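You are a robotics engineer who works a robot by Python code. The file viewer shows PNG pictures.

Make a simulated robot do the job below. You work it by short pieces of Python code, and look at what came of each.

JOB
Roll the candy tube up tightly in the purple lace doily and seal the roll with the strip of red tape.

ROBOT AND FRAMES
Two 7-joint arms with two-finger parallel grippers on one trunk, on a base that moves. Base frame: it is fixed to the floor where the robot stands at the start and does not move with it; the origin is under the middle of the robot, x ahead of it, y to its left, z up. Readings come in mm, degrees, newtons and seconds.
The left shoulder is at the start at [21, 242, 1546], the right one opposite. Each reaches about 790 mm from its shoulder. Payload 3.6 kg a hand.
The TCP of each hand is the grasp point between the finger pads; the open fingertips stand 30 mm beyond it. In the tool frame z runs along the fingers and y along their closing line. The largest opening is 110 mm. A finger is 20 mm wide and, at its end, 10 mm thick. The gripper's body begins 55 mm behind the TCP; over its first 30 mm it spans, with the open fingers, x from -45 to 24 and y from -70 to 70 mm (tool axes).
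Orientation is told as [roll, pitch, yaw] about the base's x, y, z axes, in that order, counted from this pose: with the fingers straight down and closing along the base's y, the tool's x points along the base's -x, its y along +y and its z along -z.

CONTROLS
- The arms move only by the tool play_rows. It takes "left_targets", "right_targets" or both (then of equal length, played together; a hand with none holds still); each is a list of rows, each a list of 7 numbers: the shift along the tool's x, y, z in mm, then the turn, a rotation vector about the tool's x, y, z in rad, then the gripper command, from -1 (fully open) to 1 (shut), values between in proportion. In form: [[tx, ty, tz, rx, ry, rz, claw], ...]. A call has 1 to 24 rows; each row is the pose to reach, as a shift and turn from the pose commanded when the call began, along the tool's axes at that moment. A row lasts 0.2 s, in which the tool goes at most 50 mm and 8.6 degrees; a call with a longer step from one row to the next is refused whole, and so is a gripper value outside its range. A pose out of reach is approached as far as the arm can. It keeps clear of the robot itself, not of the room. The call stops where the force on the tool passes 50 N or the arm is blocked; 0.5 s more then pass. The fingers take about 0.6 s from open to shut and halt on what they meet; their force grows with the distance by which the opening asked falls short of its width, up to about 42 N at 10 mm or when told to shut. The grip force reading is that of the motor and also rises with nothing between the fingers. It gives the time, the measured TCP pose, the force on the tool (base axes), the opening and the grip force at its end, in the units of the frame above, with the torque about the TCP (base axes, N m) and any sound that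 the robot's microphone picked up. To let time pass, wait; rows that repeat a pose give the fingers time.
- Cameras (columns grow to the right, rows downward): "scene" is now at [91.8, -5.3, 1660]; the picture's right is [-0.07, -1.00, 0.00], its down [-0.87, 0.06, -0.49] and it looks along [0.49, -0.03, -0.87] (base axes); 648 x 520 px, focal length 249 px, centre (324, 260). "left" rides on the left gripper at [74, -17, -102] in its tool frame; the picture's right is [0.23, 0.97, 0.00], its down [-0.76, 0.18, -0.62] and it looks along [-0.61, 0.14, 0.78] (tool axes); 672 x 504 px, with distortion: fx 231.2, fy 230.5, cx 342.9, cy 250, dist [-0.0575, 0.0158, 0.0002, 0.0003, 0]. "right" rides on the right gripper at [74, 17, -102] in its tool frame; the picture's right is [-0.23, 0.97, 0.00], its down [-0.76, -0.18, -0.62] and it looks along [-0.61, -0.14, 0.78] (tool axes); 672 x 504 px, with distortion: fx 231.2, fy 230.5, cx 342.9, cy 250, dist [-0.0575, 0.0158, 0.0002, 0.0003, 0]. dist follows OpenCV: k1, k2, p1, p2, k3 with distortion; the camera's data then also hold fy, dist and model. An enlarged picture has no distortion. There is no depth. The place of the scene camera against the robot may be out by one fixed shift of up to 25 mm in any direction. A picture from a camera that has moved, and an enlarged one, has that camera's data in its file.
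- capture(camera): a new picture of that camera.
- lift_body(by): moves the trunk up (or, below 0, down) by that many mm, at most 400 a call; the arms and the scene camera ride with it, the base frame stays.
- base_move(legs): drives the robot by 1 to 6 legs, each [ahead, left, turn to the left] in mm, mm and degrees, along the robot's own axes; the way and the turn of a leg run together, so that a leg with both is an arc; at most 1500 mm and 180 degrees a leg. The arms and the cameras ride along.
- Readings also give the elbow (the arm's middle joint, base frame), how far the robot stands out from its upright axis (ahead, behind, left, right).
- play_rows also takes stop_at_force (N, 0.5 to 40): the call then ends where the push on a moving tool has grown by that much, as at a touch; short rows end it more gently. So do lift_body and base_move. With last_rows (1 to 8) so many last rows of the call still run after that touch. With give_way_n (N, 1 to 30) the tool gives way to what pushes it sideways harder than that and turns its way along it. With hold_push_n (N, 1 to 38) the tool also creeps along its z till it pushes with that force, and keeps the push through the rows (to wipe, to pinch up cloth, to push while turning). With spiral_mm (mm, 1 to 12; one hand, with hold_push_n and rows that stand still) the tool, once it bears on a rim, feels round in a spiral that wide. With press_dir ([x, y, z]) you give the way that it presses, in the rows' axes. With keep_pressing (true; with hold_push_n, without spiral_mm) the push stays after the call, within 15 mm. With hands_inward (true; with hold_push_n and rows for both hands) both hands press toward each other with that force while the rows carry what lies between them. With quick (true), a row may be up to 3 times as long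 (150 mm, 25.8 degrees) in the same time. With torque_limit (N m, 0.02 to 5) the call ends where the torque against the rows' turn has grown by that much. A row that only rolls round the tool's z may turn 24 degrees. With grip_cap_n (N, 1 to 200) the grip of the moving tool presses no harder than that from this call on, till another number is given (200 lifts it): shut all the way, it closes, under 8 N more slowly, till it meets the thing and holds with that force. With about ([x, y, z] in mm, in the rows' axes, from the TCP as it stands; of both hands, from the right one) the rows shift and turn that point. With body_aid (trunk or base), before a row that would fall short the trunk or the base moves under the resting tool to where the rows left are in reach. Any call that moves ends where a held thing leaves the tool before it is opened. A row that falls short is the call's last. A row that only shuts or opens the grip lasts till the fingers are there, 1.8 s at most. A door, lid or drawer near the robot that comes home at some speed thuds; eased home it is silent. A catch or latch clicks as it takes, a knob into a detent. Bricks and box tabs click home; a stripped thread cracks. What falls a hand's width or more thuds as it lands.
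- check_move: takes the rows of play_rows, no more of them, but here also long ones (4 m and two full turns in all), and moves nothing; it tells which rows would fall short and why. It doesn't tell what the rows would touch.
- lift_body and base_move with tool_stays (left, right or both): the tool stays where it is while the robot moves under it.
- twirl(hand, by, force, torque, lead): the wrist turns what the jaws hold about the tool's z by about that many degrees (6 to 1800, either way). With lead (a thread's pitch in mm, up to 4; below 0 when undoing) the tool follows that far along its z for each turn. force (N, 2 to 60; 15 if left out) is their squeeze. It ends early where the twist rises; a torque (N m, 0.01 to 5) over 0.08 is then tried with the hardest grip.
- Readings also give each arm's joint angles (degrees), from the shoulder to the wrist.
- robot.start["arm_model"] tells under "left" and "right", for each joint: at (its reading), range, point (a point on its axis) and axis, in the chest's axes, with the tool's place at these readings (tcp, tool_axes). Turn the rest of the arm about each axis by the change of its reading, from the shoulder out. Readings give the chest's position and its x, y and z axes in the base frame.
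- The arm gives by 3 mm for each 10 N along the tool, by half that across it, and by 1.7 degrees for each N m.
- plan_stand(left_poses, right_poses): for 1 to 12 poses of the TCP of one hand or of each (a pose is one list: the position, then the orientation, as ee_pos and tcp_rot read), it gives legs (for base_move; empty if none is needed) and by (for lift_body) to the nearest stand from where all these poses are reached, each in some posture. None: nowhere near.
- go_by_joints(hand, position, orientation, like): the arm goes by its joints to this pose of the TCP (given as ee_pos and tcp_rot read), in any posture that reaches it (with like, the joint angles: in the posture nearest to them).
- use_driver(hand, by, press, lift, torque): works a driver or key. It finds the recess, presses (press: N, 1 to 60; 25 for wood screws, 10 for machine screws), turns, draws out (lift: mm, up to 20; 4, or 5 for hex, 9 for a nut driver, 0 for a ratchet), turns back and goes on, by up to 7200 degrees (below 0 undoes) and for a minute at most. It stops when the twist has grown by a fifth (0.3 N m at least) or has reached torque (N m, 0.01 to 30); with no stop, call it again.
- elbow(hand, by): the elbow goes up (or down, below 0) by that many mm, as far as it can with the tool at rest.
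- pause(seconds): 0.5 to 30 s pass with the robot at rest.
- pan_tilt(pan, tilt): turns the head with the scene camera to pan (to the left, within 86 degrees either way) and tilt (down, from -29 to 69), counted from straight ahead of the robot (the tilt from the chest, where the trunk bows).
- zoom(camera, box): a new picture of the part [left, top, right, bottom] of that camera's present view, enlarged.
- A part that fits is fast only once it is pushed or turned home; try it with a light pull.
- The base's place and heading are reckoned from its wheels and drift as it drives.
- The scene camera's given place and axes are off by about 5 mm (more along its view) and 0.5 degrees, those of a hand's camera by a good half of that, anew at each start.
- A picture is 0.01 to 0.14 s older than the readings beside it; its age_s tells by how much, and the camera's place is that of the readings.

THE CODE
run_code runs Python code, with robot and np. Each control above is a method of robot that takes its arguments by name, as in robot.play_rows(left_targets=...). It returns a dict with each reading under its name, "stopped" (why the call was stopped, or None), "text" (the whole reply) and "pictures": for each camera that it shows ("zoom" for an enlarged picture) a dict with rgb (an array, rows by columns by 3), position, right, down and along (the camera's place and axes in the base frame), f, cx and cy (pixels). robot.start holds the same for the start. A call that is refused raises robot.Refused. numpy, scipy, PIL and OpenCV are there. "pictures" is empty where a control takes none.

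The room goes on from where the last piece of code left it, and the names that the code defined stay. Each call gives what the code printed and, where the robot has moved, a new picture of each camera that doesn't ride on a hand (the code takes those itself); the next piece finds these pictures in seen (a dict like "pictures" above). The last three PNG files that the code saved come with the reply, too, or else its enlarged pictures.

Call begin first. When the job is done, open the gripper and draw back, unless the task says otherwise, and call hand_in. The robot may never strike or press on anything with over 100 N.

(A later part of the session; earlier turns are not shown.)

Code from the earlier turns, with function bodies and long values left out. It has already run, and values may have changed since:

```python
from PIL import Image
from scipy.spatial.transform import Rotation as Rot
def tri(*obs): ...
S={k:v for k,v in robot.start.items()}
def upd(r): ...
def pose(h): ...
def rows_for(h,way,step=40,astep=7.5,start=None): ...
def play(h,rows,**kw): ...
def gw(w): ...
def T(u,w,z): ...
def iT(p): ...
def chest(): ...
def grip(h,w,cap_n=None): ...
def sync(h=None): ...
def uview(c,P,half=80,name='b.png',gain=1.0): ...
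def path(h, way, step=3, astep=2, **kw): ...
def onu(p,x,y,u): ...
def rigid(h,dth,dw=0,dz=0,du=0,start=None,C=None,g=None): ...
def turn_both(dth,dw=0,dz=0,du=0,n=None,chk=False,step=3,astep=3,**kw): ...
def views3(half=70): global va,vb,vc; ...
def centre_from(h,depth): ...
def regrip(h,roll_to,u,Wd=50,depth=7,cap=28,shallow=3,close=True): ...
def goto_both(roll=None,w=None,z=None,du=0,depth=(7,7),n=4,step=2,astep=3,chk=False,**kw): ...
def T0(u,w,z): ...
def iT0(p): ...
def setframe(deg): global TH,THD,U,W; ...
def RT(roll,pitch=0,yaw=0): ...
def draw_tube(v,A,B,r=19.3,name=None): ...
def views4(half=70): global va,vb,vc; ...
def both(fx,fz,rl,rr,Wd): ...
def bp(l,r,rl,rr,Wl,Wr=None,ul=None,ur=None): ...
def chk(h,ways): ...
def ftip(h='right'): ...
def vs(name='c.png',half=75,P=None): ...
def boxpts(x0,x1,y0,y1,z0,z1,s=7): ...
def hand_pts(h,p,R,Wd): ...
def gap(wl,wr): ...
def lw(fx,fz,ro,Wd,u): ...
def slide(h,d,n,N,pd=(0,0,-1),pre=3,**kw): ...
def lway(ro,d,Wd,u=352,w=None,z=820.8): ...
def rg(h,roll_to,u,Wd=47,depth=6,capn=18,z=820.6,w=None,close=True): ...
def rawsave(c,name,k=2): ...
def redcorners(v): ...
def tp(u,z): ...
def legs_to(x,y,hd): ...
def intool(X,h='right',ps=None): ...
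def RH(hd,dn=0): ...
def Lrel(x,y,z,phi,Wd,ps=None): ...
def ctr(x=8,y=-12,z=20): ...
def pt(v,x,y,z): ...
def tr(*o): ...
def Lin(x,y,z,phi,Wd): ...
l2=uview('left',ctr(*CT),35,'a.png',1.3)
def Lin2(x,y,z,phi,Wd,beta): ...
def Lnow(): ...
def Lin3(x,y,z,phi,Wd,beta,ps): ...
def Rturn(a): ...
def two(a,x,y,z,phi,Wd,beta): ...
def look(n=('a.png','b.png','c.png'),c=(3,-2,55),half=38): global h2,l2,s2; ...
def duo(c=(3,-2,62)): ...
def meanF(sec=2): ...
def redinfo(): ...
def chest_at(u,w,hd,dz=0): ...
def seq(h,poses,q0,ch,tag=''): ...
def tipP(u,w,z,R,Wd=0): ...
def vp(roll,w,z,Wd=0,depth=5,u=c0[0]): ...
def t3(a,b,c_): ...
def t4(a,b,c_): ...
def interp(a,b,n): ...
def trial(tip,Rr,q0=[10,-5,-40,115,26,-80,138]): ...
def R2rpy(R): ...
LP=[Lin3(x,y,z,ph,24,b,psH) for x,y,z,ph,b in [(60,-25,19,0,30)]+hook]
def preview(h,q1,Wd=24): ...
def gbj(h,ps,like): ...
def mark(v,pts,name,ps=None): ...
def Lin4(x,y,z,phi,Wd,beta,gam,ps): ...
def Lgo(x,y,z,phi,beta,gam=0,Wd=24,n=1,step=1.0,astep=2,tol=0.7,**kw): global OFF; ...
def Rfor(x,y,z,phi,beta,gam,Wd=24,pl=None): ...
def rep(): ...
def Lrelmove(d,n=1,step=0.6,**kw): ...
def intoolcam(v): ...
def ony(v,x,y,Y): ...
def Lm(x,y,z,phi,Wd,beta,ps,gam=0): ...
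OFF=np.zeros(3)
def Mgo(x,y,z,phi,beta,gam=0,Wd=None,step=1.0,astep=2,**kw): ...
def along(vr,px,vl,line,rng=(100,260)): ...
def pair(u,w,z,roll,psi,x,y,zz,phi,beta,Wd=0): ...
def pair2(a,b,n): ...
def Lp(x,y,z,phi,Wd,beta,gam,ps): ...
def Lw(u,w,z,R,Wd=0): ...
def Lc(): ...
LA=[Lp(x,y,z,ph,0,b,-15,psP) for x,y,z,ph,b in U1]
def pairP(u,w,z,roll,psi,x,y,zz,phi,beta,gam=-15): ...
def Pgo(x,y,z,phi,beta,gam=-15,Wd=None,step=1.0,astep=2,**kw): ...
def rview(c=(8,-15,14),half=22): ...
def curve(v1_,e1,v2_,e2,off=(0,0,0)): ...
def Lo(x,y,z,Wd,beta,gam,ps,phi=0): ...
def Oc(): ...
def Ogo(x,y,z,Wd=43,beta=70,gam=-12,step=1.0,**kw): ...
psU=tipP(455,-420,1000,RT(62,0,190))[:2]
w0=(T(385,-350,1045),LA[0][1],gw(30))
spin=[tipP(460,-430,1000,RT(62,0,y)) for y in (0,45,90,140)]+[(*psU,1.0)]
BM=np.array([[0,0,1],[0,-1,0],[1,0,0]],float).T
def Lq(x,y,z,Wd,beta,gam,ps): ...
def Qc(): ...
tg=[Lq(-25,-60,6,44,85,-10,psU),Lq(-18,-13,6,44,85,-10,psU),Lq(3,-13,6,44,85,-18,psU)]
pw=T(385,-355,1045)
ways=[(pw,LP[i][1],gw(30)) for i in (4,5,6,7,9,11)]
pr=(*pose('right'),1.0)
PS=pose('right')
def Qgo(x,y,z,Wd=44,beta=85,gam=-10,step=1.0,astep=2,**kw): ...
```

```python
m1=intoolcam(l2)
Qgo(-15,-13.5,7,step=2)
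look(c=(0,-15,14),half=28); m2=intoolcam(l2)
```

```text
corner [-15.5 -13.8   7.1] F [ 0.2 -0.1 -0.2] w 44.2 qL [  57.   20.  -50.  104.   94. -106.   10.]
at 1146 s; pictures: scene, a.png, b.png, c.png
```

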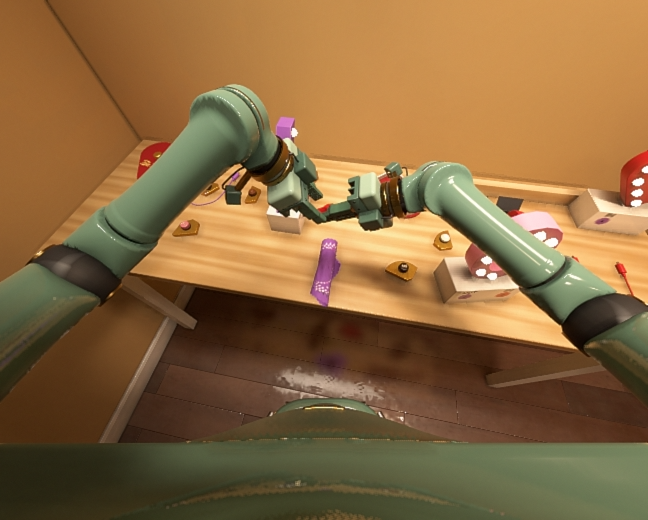

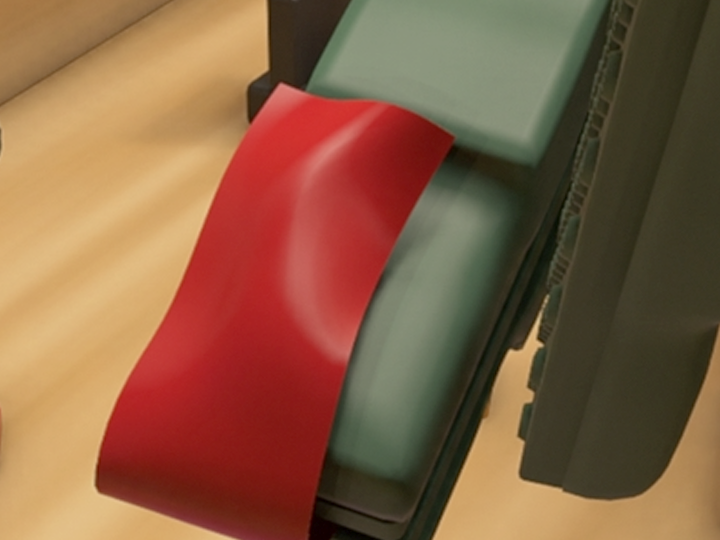

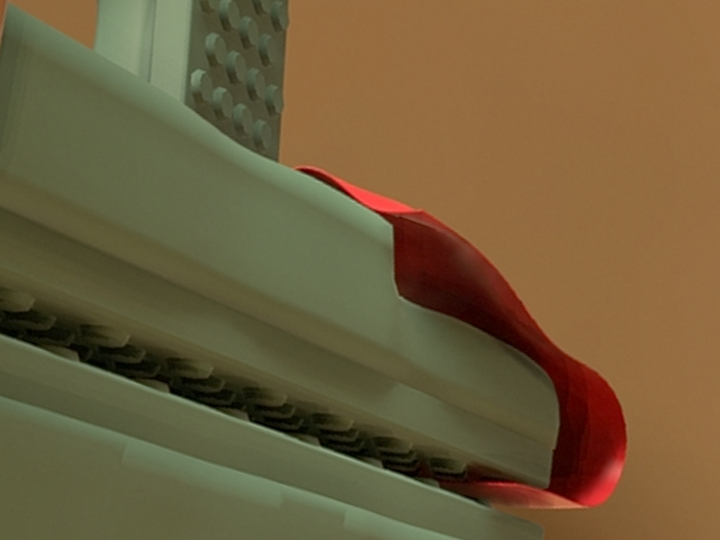

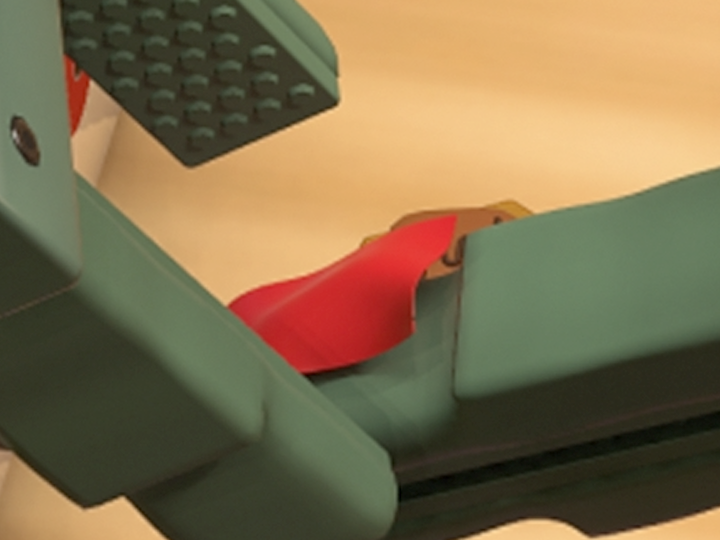

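```python
Qgo(-6,-14,6.5,step=1,stop_at_force=3)
Qgo(1,-14,6.5,gam=-12,step=0.7,stop_at_force=3)
look(c=(3,-15,14),half=28)
```

```text
corner [ -6.3 -14.1   8.3] F [-0.2  0.4  0.2] w 44.2 qL [  58.   20.  -50.  102.   95. -106.    9.]
corner [ -0.1 -13.7   6. ] F [-0.8  0.4  0.1] w 44.6 qL [  58.   19.  -49.  100.   95. -106.   10.]
at 1151 s; pictures: scene, a.png, b.png, c.png
```

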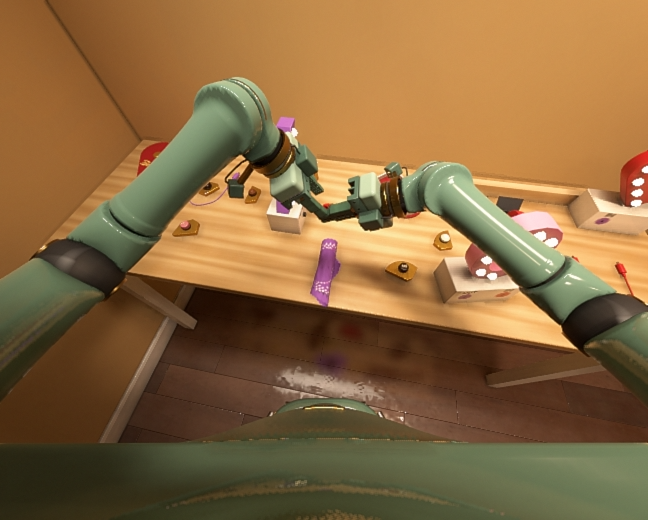

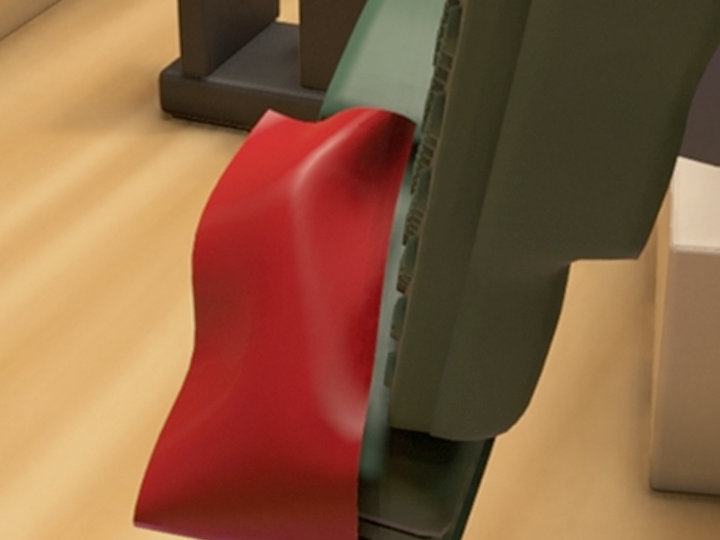

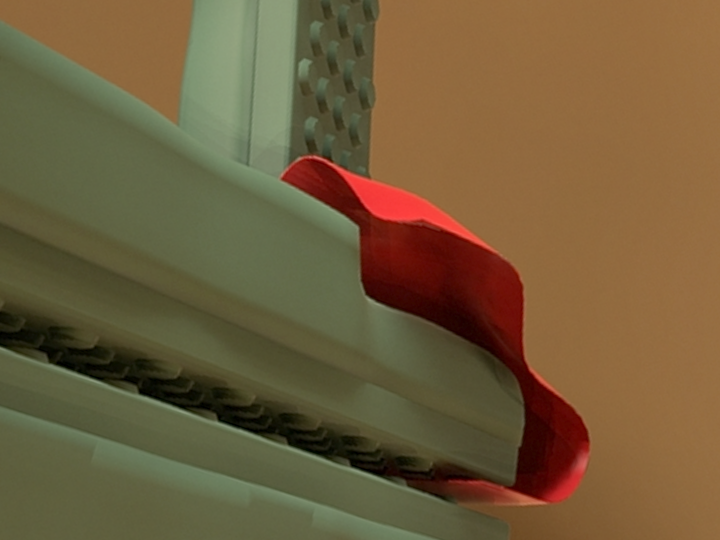

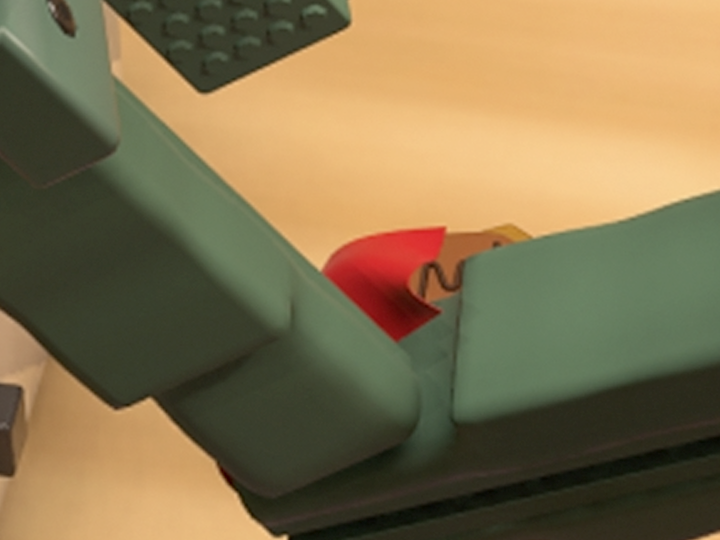

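```python
Qgo(3.5,-14,6.5,gam=-18,step=0.6,stop_at_force=3); upd(robot.pause(seconds=3))
look(c=(3,-15,14),half=28,n=('a.png',None,None)); i1=rview()
Qgo(-8,-16,6.5,gam=-14,step=1); upd(robot.pause(seconds=2))
look(c=(3,-15,14),half=28,n=('b.png',None,None)); i2=rview()
Image.fromarray(np.hstack([i1,i2])).save('c.png')
```

```text
corner [  3.9 -12.7   6.5] F [-0.3  0.7  0.1] w 44.6 qL [  59.   19.  -50.   99.   95. -106.   15.]
corner [ -6.9 -15.5   7.5] F [0.1 0.1 0.2] w 44.4 qL [  57.   20.  -49.  102.   95. -107.   14.]
at 1161 s; pictures: scene, a.png, b.png, c.png
```

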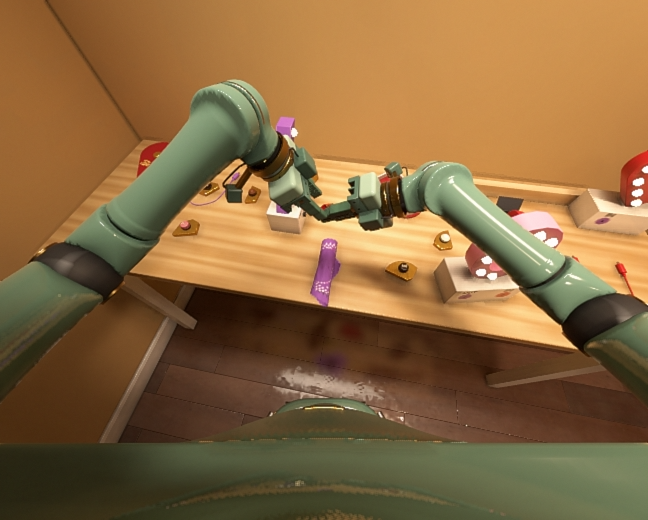

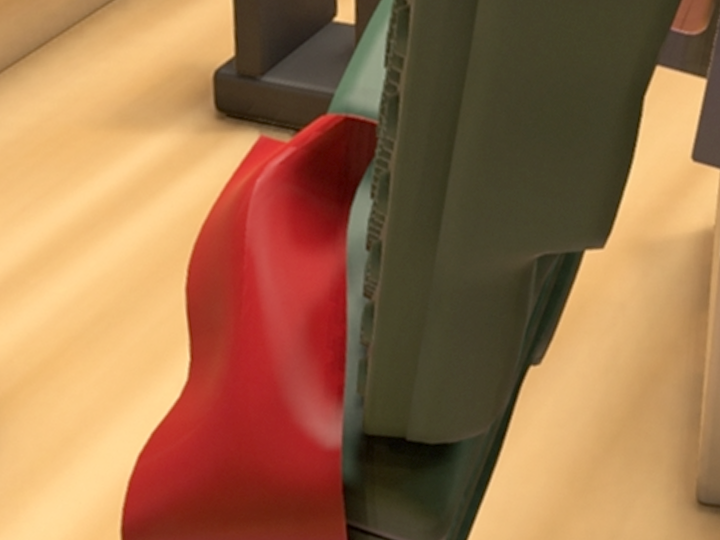

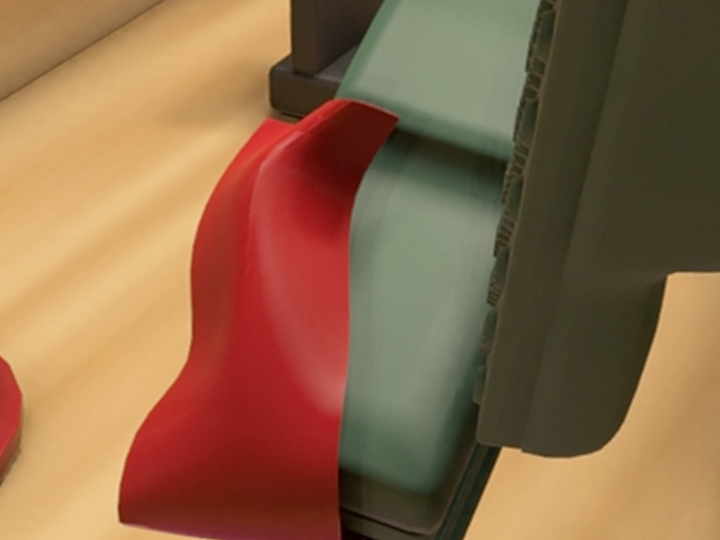

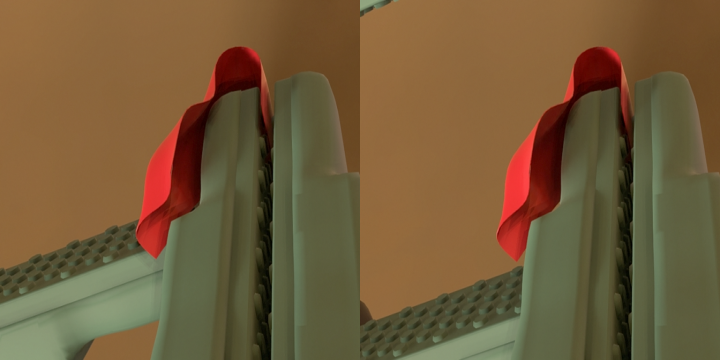

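```python
Qgo(-15,-60,8,step=5)
path('left',[(pw,LP[11][1],gw(8))],step=10,astep=5)
ims=[]
for y in (150,110,70,30,0,-30):
    s_=tipP(462,-425,1002,RT(62,0,y))
    path('right',[s_],step=4,astep=3); upd(robot.pause(seconds=0.5)); ims.append(rview())
Image.fromarray(np.vstack([np.hstack(ims[:3]),np.hstack(ims[3:])])).save('a.png')
```

```text
corner [-16.2 -60.   10.1] F [-0.1 -0.2 -0.3] w 44.4 qL [  61.   25.  -48.  108.  102. -110.   14.]
left T [ 386.6 -352.4 1044.8] rot [30.1, -30.4, -77.5] F [-0.5  0.3 -0.3] w 14.4 gf 0.0 q [ 40.  35. -41. 130.  78. -97.   2.] elb [ 130.  -70. 1050.]
right T [ 463.  -450.7 1016.8] rot [-58.3, -26.2, 177.7] F [-0.7 -0.2  0. ] w 1.5 gf 21.3 q [ 46.  32. -50. 100. 104. -60. -85.] elb [ 294. -849. 1065.]
right T [ 462.7 -451.8 1016.9] rot [-33.1, -55.7, 141.0] F [ 0.3 -0.5  0.7] w 1.5 gf 22.0 q [ 49.  34. -54. 100. 105. -56. -46.] elb [ 300. -857. 1074.]
right T [ 463.  -452.1 1015.7] rot [32.5, -56.2, 65.6] F [ 0.1 -0.2  0. ] w 1.5 gf 21.7 q [ 51.  35. -58. 100. 106. -52.  -8.] elb [ 305. -862. 1083.]
right T [ 462.  -450.9 1016. ] rot [58.3, -26.1, 28.4] F [ 0.1 -0.6 -0.1] w 1.5 gf 20.7 q [ 55.  37. -63. 100. 108. -49.  31.] elb [ 310. -866. 1094.]
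right T [ 462.8 -451.6 1014.8] rot [61.7, -0.2, 13.3] F [-0.2 -0.9  0.4] w 1.5 gf 21.7 q [ 58.  38. -68. 100. 110. -45.  59.] elb [ 318. -868. 1110.]
right T [ 462.4 -451.1 1014.3] rot [58.5, 26.1, -2.1] F [ 0.3 -1.  -0.6] w 1.5 gf 21.9 q [ 61.  39. -72. 100. 112. -41.  88.] elb [ 326. -873. 1119.]
at 1187 s; pictures: scene, a.png
```

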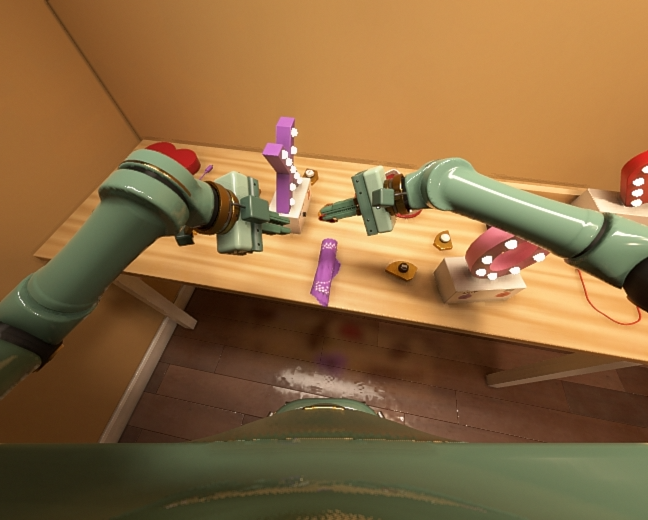

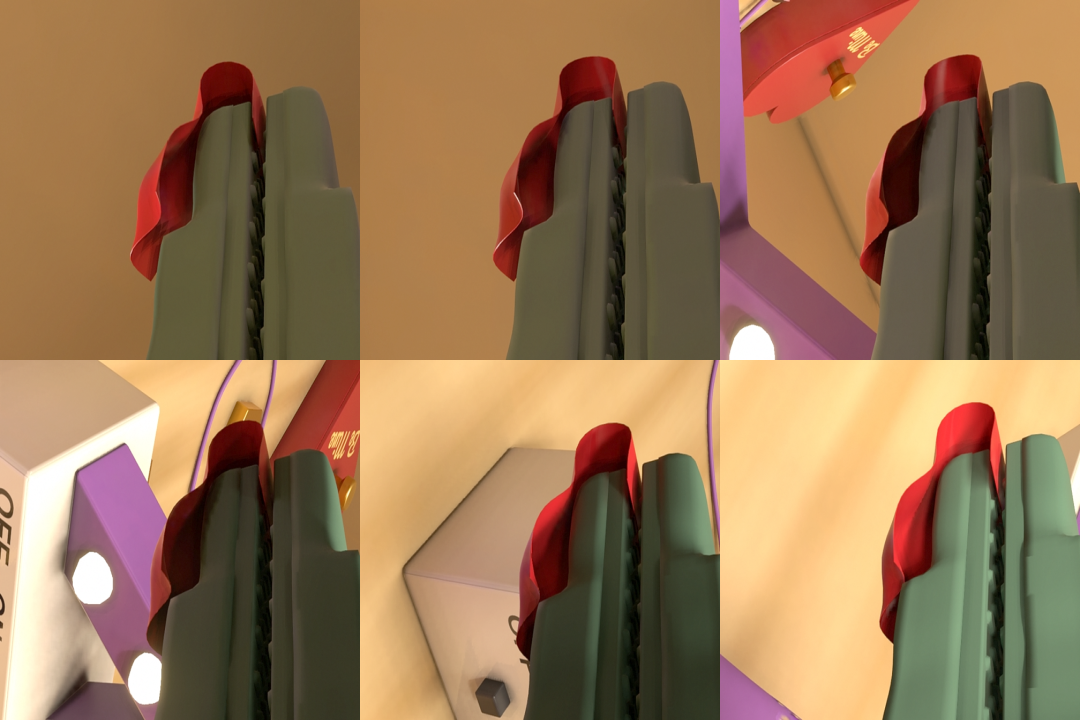

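```python
ways=[(pw,LP[i][1],gw(8)) for i in (9,7,6,5)]+[(pw,LA[0][1],gw(8))]
for k in (ways[:3],ways[3:]):
    r=path('left',k,step=12,astep=6)
    if r['stopped']: break
PS=pose('right'); P=PS[0]+PS[1]@np.array([8,-16,12.])
t=Lp(30,-45,25,0,8,15,-12,PS); t2=(t[0]+PS[1]@np.array([0,55,0.]),t[1],t[2]); chk('left',[t2,t]); print(gap(t,(*PS,1.0)),gap(t2,(*PS,1.0)))
t2=(t2[0]+PS[1][:,0]*15,t2[1],t2[2])
path('left',[t2],step=6,astep=4); upd(robot.pause(seconds=0.5)); m2=intoolcam(uview('left',P,28,'b.png',1.5))
path('left',[t],step=6); upd(robot.pause(seconds=0.5)); m1=intoolcam(uview('left',P,28,'a.png',1.5))
s2=uview('scene',P,30,'c.png',1.3)
print(m1['position'].round(),m2['position'].round())
```

```text
left T [ 386.2 -353.7 1043.1] rot [-49.4, -3.8, 57.5] F [-0.4 -0.   0.7] w 6.6 gf 0.0 q [ 25.  26. -26. 132.  73. -97. 113.] elb [  89. -118.  994.]
left T [ 387.2 -354.1 1044.5] rot [-58.3, 47.0, 89.9] F [ 0.1 -0.1 -0.8] w 6.6 gf 0.0 q [  4.  10. -12. 134.  62. -78. 142.] elb [  10. -207.  947.]
every row is in reach
31.5 15.1
left T [ 399.3 -415.1 1036.7] rot [-81.6, 33.3, 90.3] F [-0.4  0.7  0.8] w 6.6 gf 0.0 q [ -5.  -0. -30. 128.   7. -42. 133.] elb [ -38. -282.  946.]
left T [ 382.4 -441.3  989.6] rot [-81.6, 33.3, 90.3] F [-0.6 -0.1 -0.3] w 6.6 gf 0.0 q [-11.  -2. -32. 121.  -3. -29. 131.] elb [ -66. -296.  950.]
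[175. -67. -27.] [188. -11. -27.]
at 1202 s; pictures: scene, b.png, a.png, c.png
```

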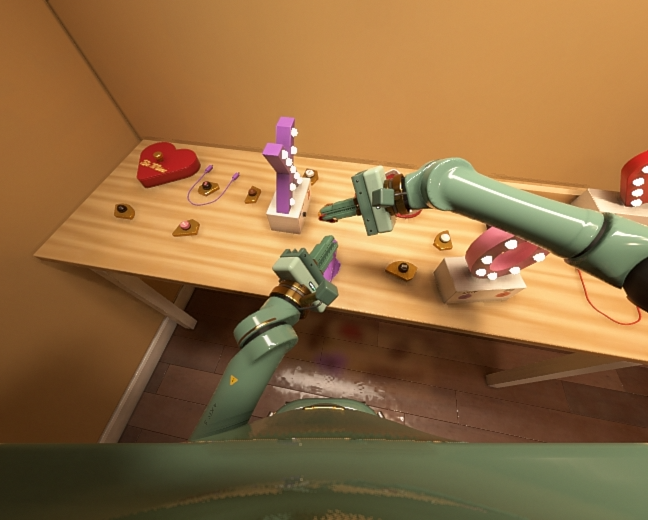

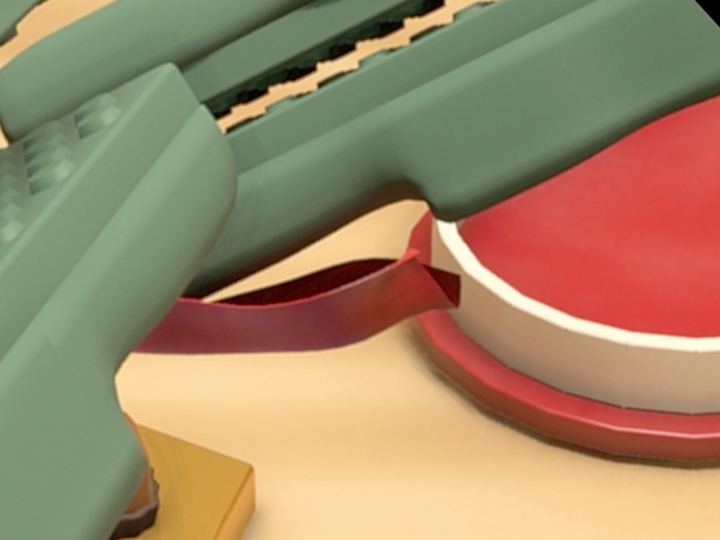

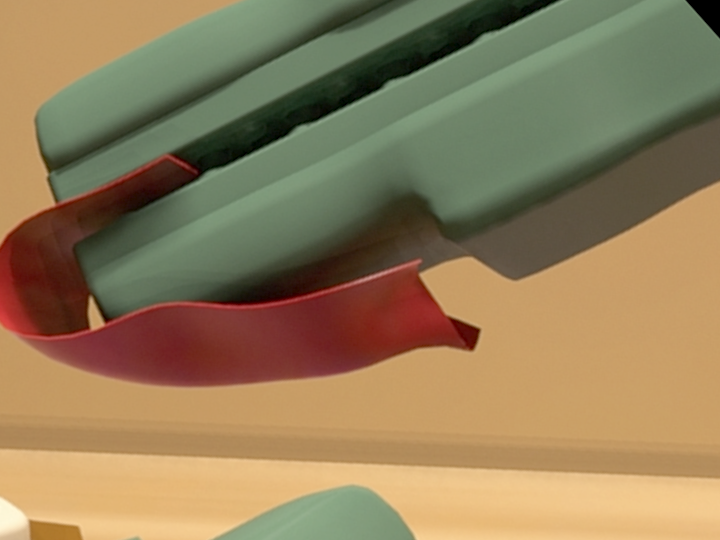

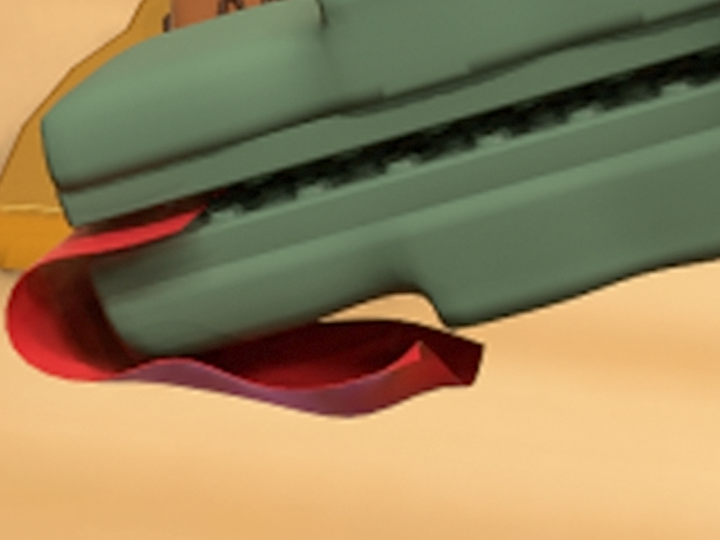

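```python
for n_,a,b in [('end +x',(420,261),(416,251)),('end crest',(472,350),(458,306)),('end -x',(479,330),(460,277)),('step +x',(443,224),(440,219))]:
    print(n_,tri((m1,*a),(m2,*b)))
curve(m1,[(420,261),(380,272),(340,286),(300,298),(250,306),(210,304)],m2,[(416,251),(390,266),(360,281),(320,296),(280,305),(240,306),(200,301),(180,298)])
```

```text
end +x (array([  5.3, -16.7,   7.7]), [0.0, 0.0])
end crest (array([ -4.2, -22.6,   8.5]), [0.1, 0.1])
end -x (array([ -6.9, -20.6,   7.8]), [0.1, 0.1])
step +x (array([  6.7, -15.2,   4.7]), [0.0, 0.0])
(420, 261) [414. 252.] [  5.4 -16.7   7.8] [0.0, 0.0]
(380, 272) [379. 272.] [  7.7 -16.8  10.6] [0.0, 0.0]
(340, 286) [340. 288.] [  8.5 -16.7  13.8] [0.0, 0.0]
(300, 298) [299. 301.] [  8.5 -16.1  17.1] [0.0, 0.0]
(250, 306) [246. 306.] [  7.8 -14.7  21.4] [0.0, 0.0]
(210, 304) [202. 301.] [  7.1 -12.9  24.6] [0.0, 0.0]
at 1202 s; pictures: none, as the robot has not moved
```

```python
OFF[:]=0
chk('left',[Lp(20,-14,13,0,7,22,-12,PS),Lp(9,-14,13,0,7,22,-12,PS)])
Pgo(22,-14,13,0,22,-12,Wd=8,step=4)
Pgo(14,-13.5,13,0,22,-12,step=1,stop_at_force=2.5)
look(c=(10,-15,10),half=22)
```

```text
every row is in reach
corner [ 21.5 -13.8  12.6] F [ 0.  -0.1  0.1] w 6.6 qL [ -7.  -3. -34. 118. -22. -25. 147.]
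corner [ 12.  -13.   13.6] F [ 0.3  0.1 -0.1] w 6.7 qL [ -5.  -2. -34. 116. -24. -25. 150.]
at 1207 s; pictures: scene, a.png, b.png, c.png
```

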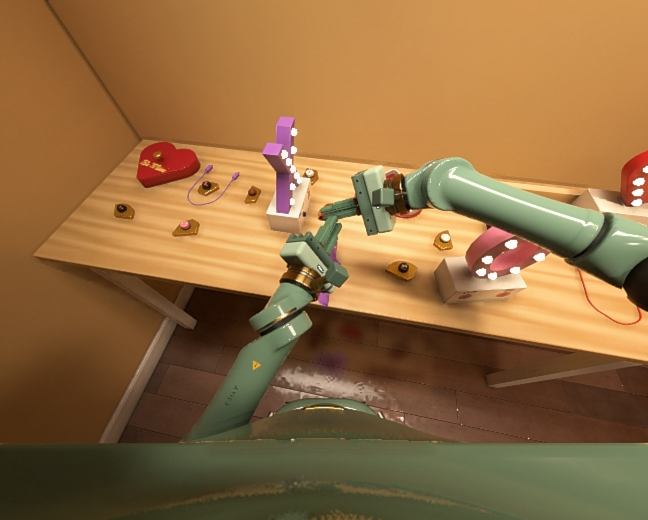

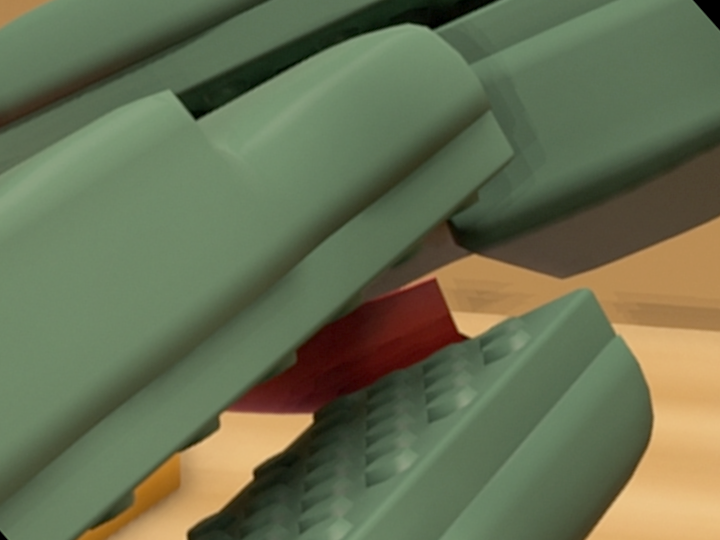

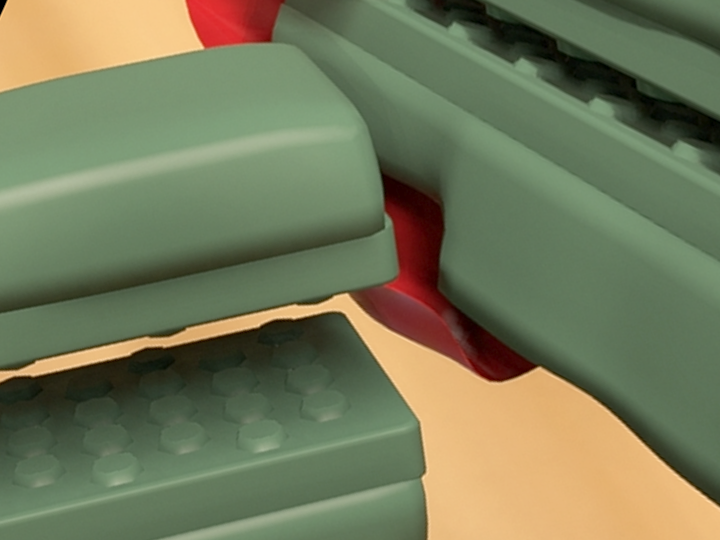

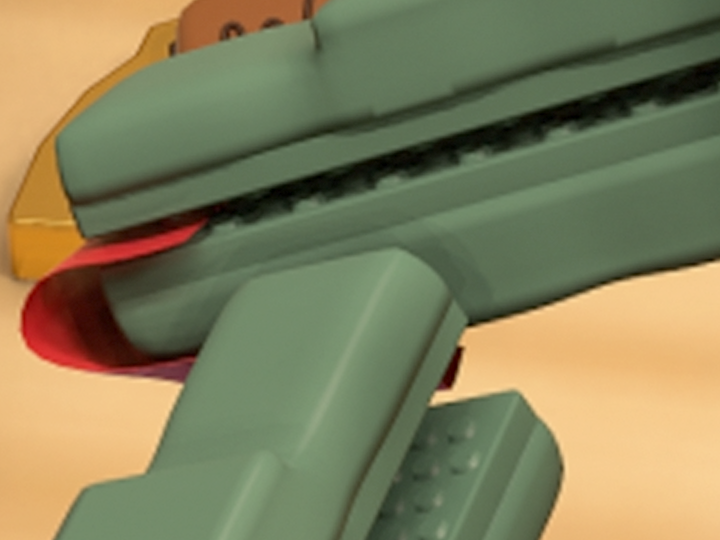

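```python
Pgo(9,-13.8,12,0,22,-14,step=0.5,stop_at_force=2.0)
look(c=(10,-15,10),half=22)
```

```text
corner [  8.7 -14.3  12.2] F [0.8 0.2 0.1] w 6.7 qL [ -4.  -2. -34. 115. -22. -21. 149.]
at 1210 s; pictures: scene, a.png, b.png, c.png
```

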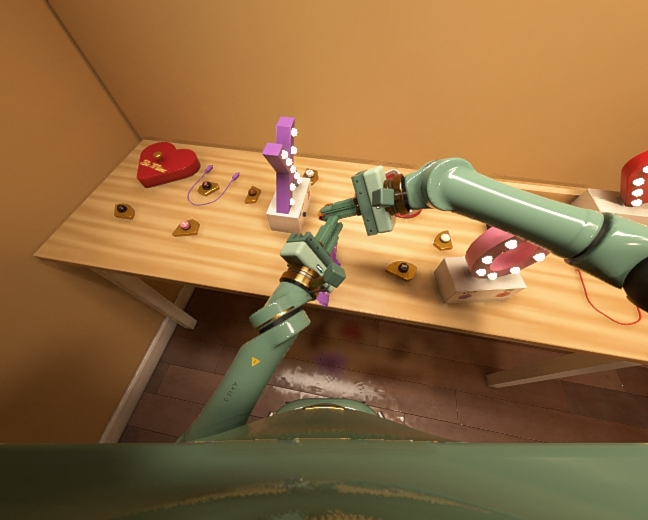

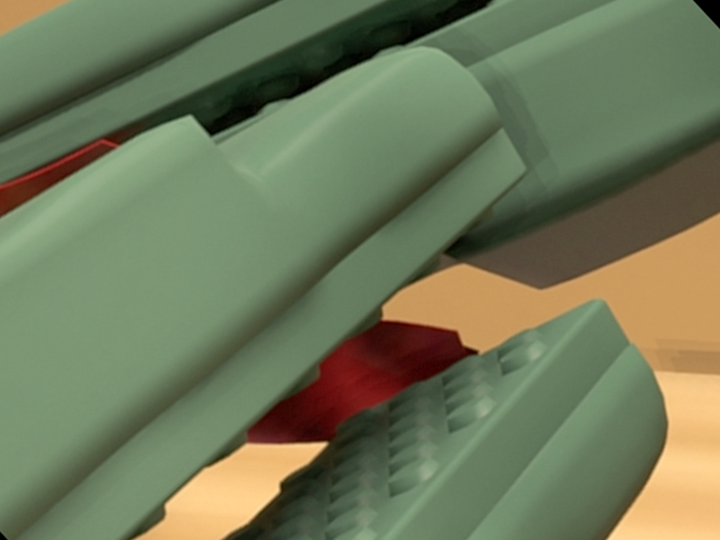

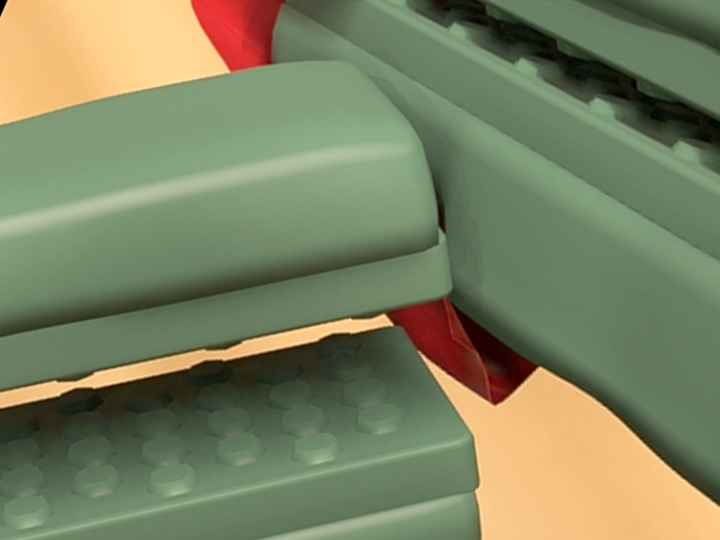

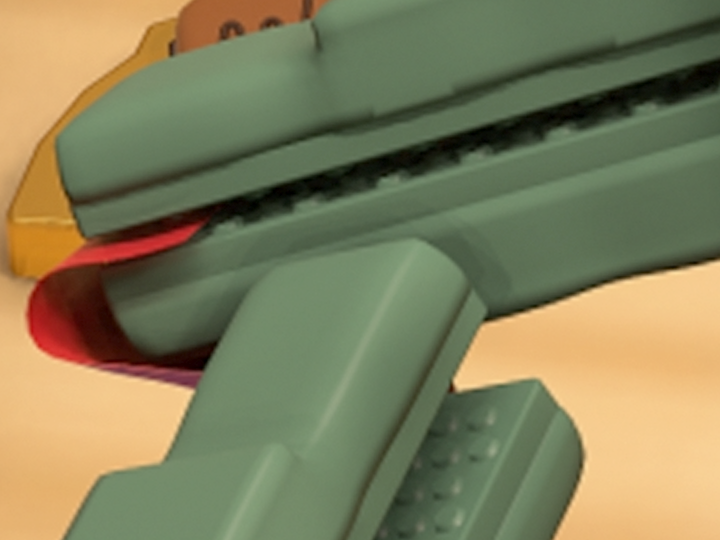

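```python
Pgo(7.5,-15,12,0,22,-14,step=0.4)
look(c=(10,-15,10),half=22,n=('a.png',None,None))
grip('left',0,14); upd(robot.pause(seconds=0.8)); print(S['left_grip_width'],S['left_grip_force'],intool(Lc()),S['left_mean force'])
look(c=(10,-15,10),half=22,n=('b.png','c.png',None))
```

```text
corner [  9.5 -15.6  10.7] F [2.4 0.9 1.1] w 7.3 qL [ -5.  -2. -34. 115. -22. -21. 148.]
left T [ 415.9 -447.1 1003.9] rot [-90.2, 34.3, 87.5] F [-2.   2.5  1. ] w 0.2 gf 8.1 q [ -4.  -1. -34. 115. -21. -21. 149.] elb [ -31. -292.  942.]
0.2 7.9 [  8.3 -19.5  10.6] [-2.87, 0.62, 1.27]
at 1213 s; pictures: scene, a.png, b.png, c.png
```

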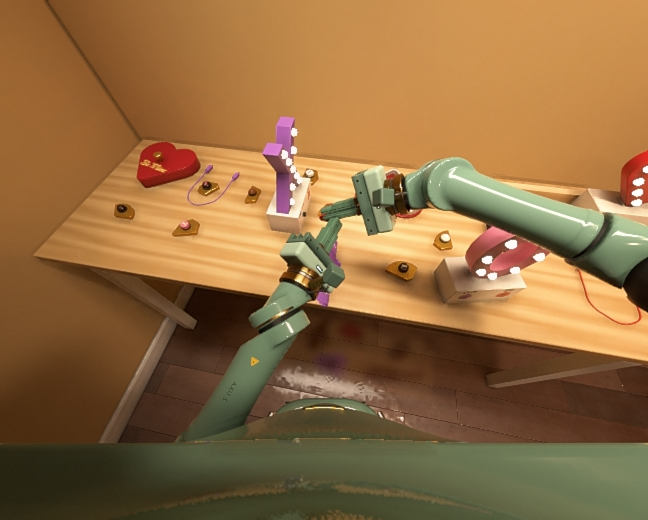

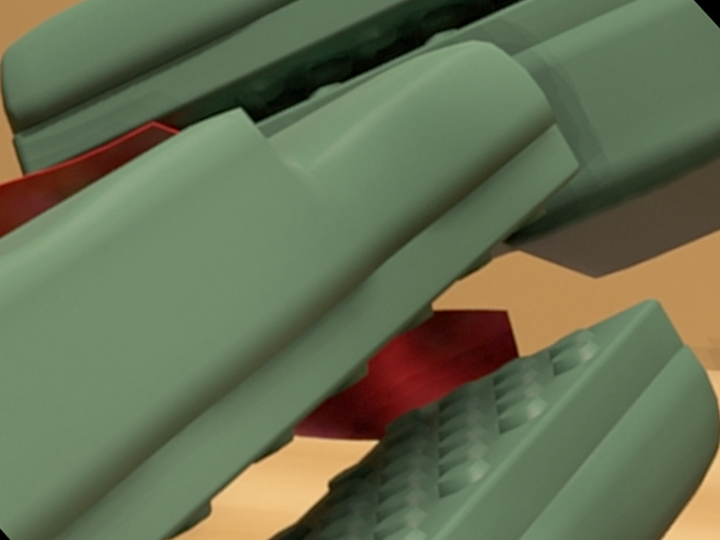

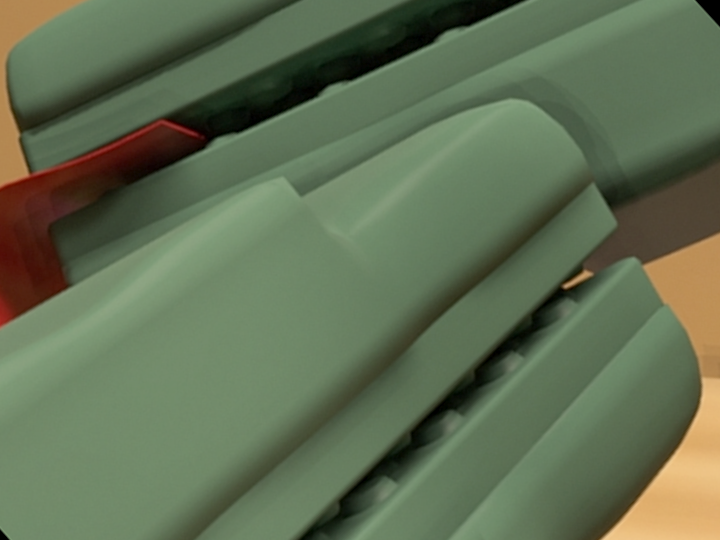

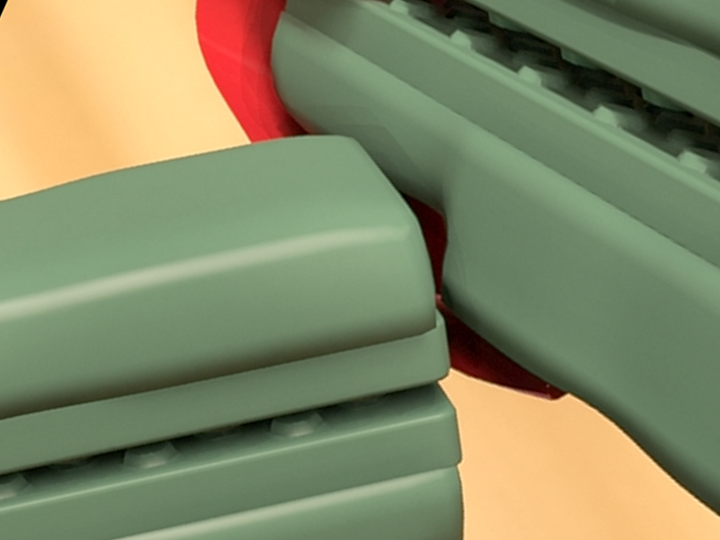

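```python
sync('left')
Pgo(9,-23,11,0,22,-14,step=0.7)
look(c=(8,-17,14),half=24,n=('a.png','b.png','c.png'))
```

```text
corner [  8.5 -23.    9.3] F [0.2 1.2 2.1] w 0.2 qL [ -5.  -2. -34. 115. -24. -22. 150.]
at 1216 s; pictures: scene, a.png, b.png, c.png
```

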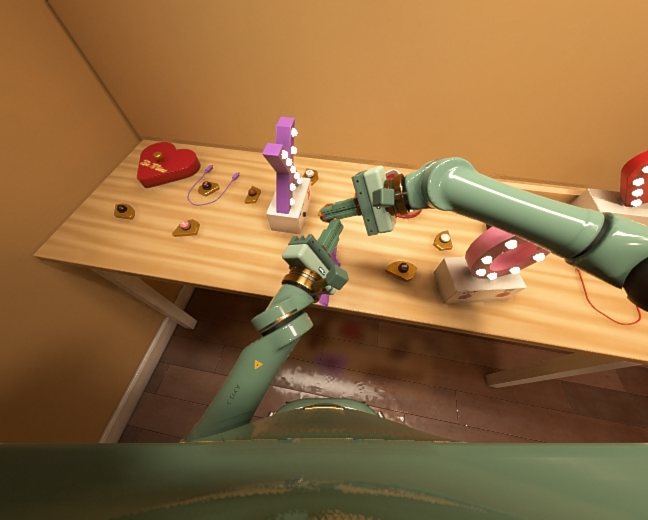

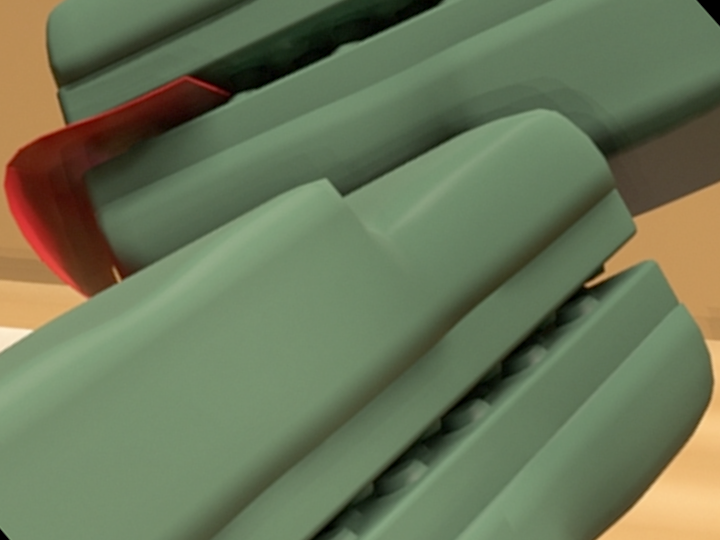

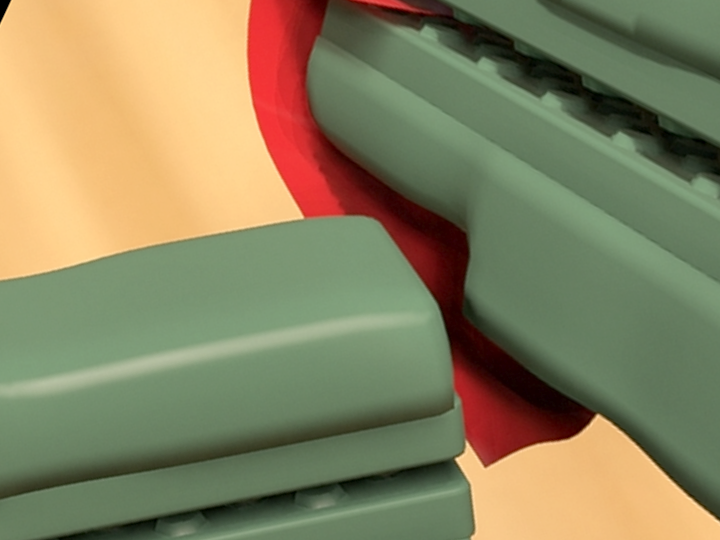

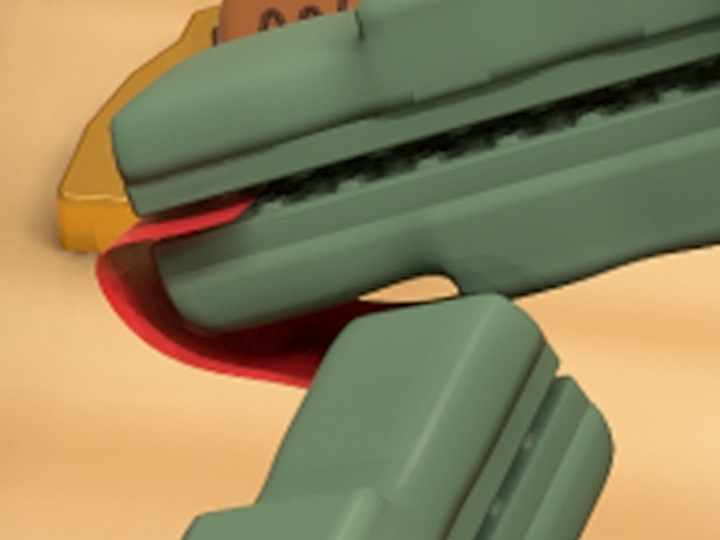

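```python
Pgo(9,-25,15,15,22,-14,step=0.7)
d1=duo((3,-18,22))
Pgo(9,-28,22,42,20,-14,step=0.7)
Image.fromarray(d1).save('a.png')
look(c=(4,-18,24),half=28,n=(None,'b.png','c.png'))
```

```text
corner [  5.2 -22.9  13.3] F [-0.2  0.1  0.7] w 0.2 qL [  1.   8. -38. 116. -17. -24. 142.]
STOP stopped in row 11 (left hand): the held thing left the tool; the commanded pose is now the measured one
STOP stopped in row 11 (left hand): the held thing left the tool; the commanded pose is now the measured 
corner [  6.2 -26.1  18.1] F [-0.2 -0.4  0.1] w 0.2 qL [  9.  18. -44. 117. -10. -27. 137.]
at 1222 s; pictures: scene, a.png, b.png, c.png
```

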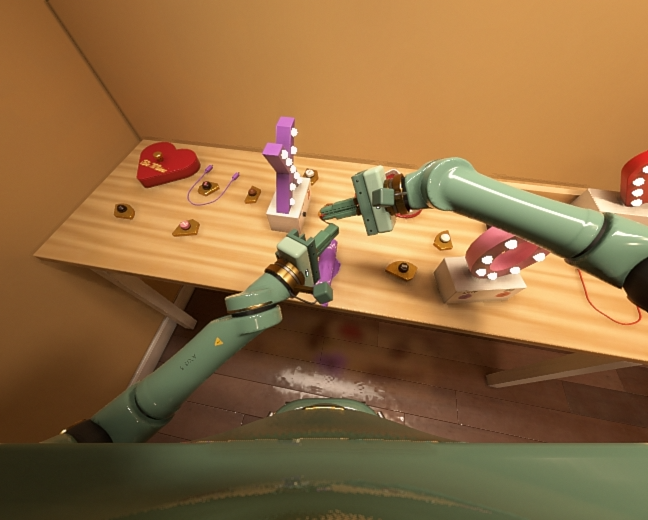

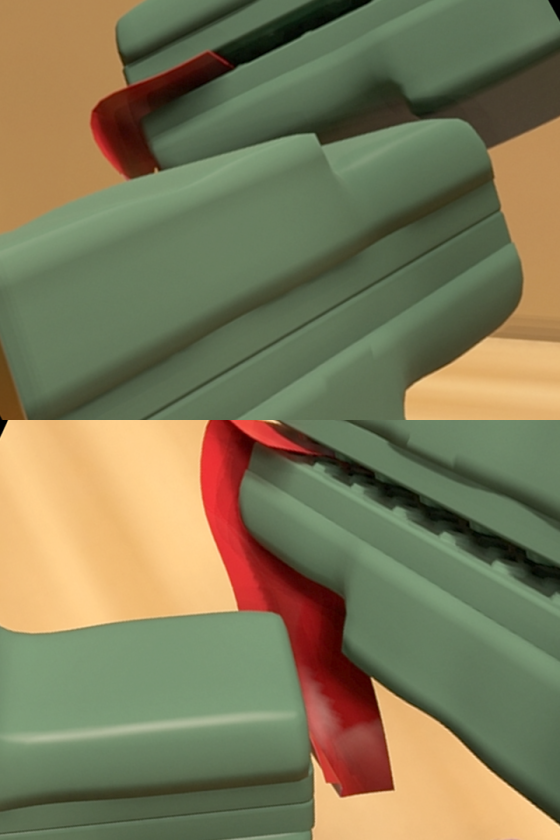

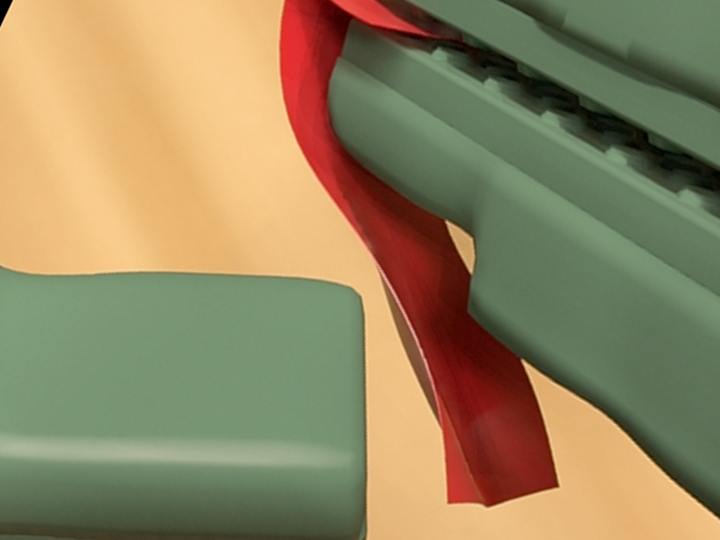

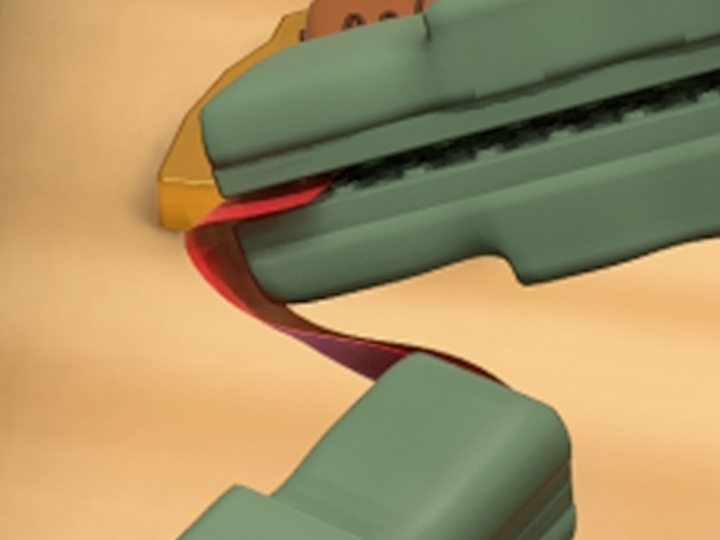

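```python
sync('left')
p0,R0_=pose('left'); P=PS[0]+PS[1]@np.array([3,-22,16.])
path('left',[(p0+PS[1]@np.array([16,-6,0.]),R0_,1.0)],step=2)
path('left',[Lp(32,-50,22,25,10,10,-10,PS)],step=4,astep=3); upd(robot.pause(seconds=0.5)); m1=intoolcam(uview('left',P,28,'a.png',1.5))
path('left',[Lp(40,0,5,25,10,10,-10,PS)],step=5,astep=3); upd(robot.pause(seconds=0.5)); m2=intoolcam(uview('left',P,28,'b.png',1.5))
m3=intoolcam(uview('right',P,28,None,1.3)); s2=uview('scene',P,30,None,1.3)
Image.fromarray(np.vstack([m3['rgb'],s2['rgb']])).save('c.png'); print(m1['position'].round(),m2['position'].round())
```

```text
left T [ 396.  -437.8  995.7] rot [-86.0, 8.0, 76.5] F [ 0.3 -0.1 -0.1] w 0.2 gf 0.1 q [  6.  19. -44. 120. -11. -28. 137.] elb [   6. -177.  958.]
left T [ 378.8 -443.9  986. ] rot [-75.1, 10.1, 81.8] F [0.3 0.2 0.5] w 10.2 gf 0.1 q [  5.  17. -46. 125.  -3. -47. 140.] elb [   1. -189.  952.]
left T [ 395.6 -435.4 1034.1] rot [-75.1, 10.1, 81.8] F [-0.8 -0.2  0.5] w 10.2 gf 0.0 q [ 11.  16. -44. 130.   8. -59. 138.] elb [  34. -189.  954.]
[176. -86. -28.] [185. -37. -44.]
at 1229 s; pictures: scene, a.png, b.png, c.png
```

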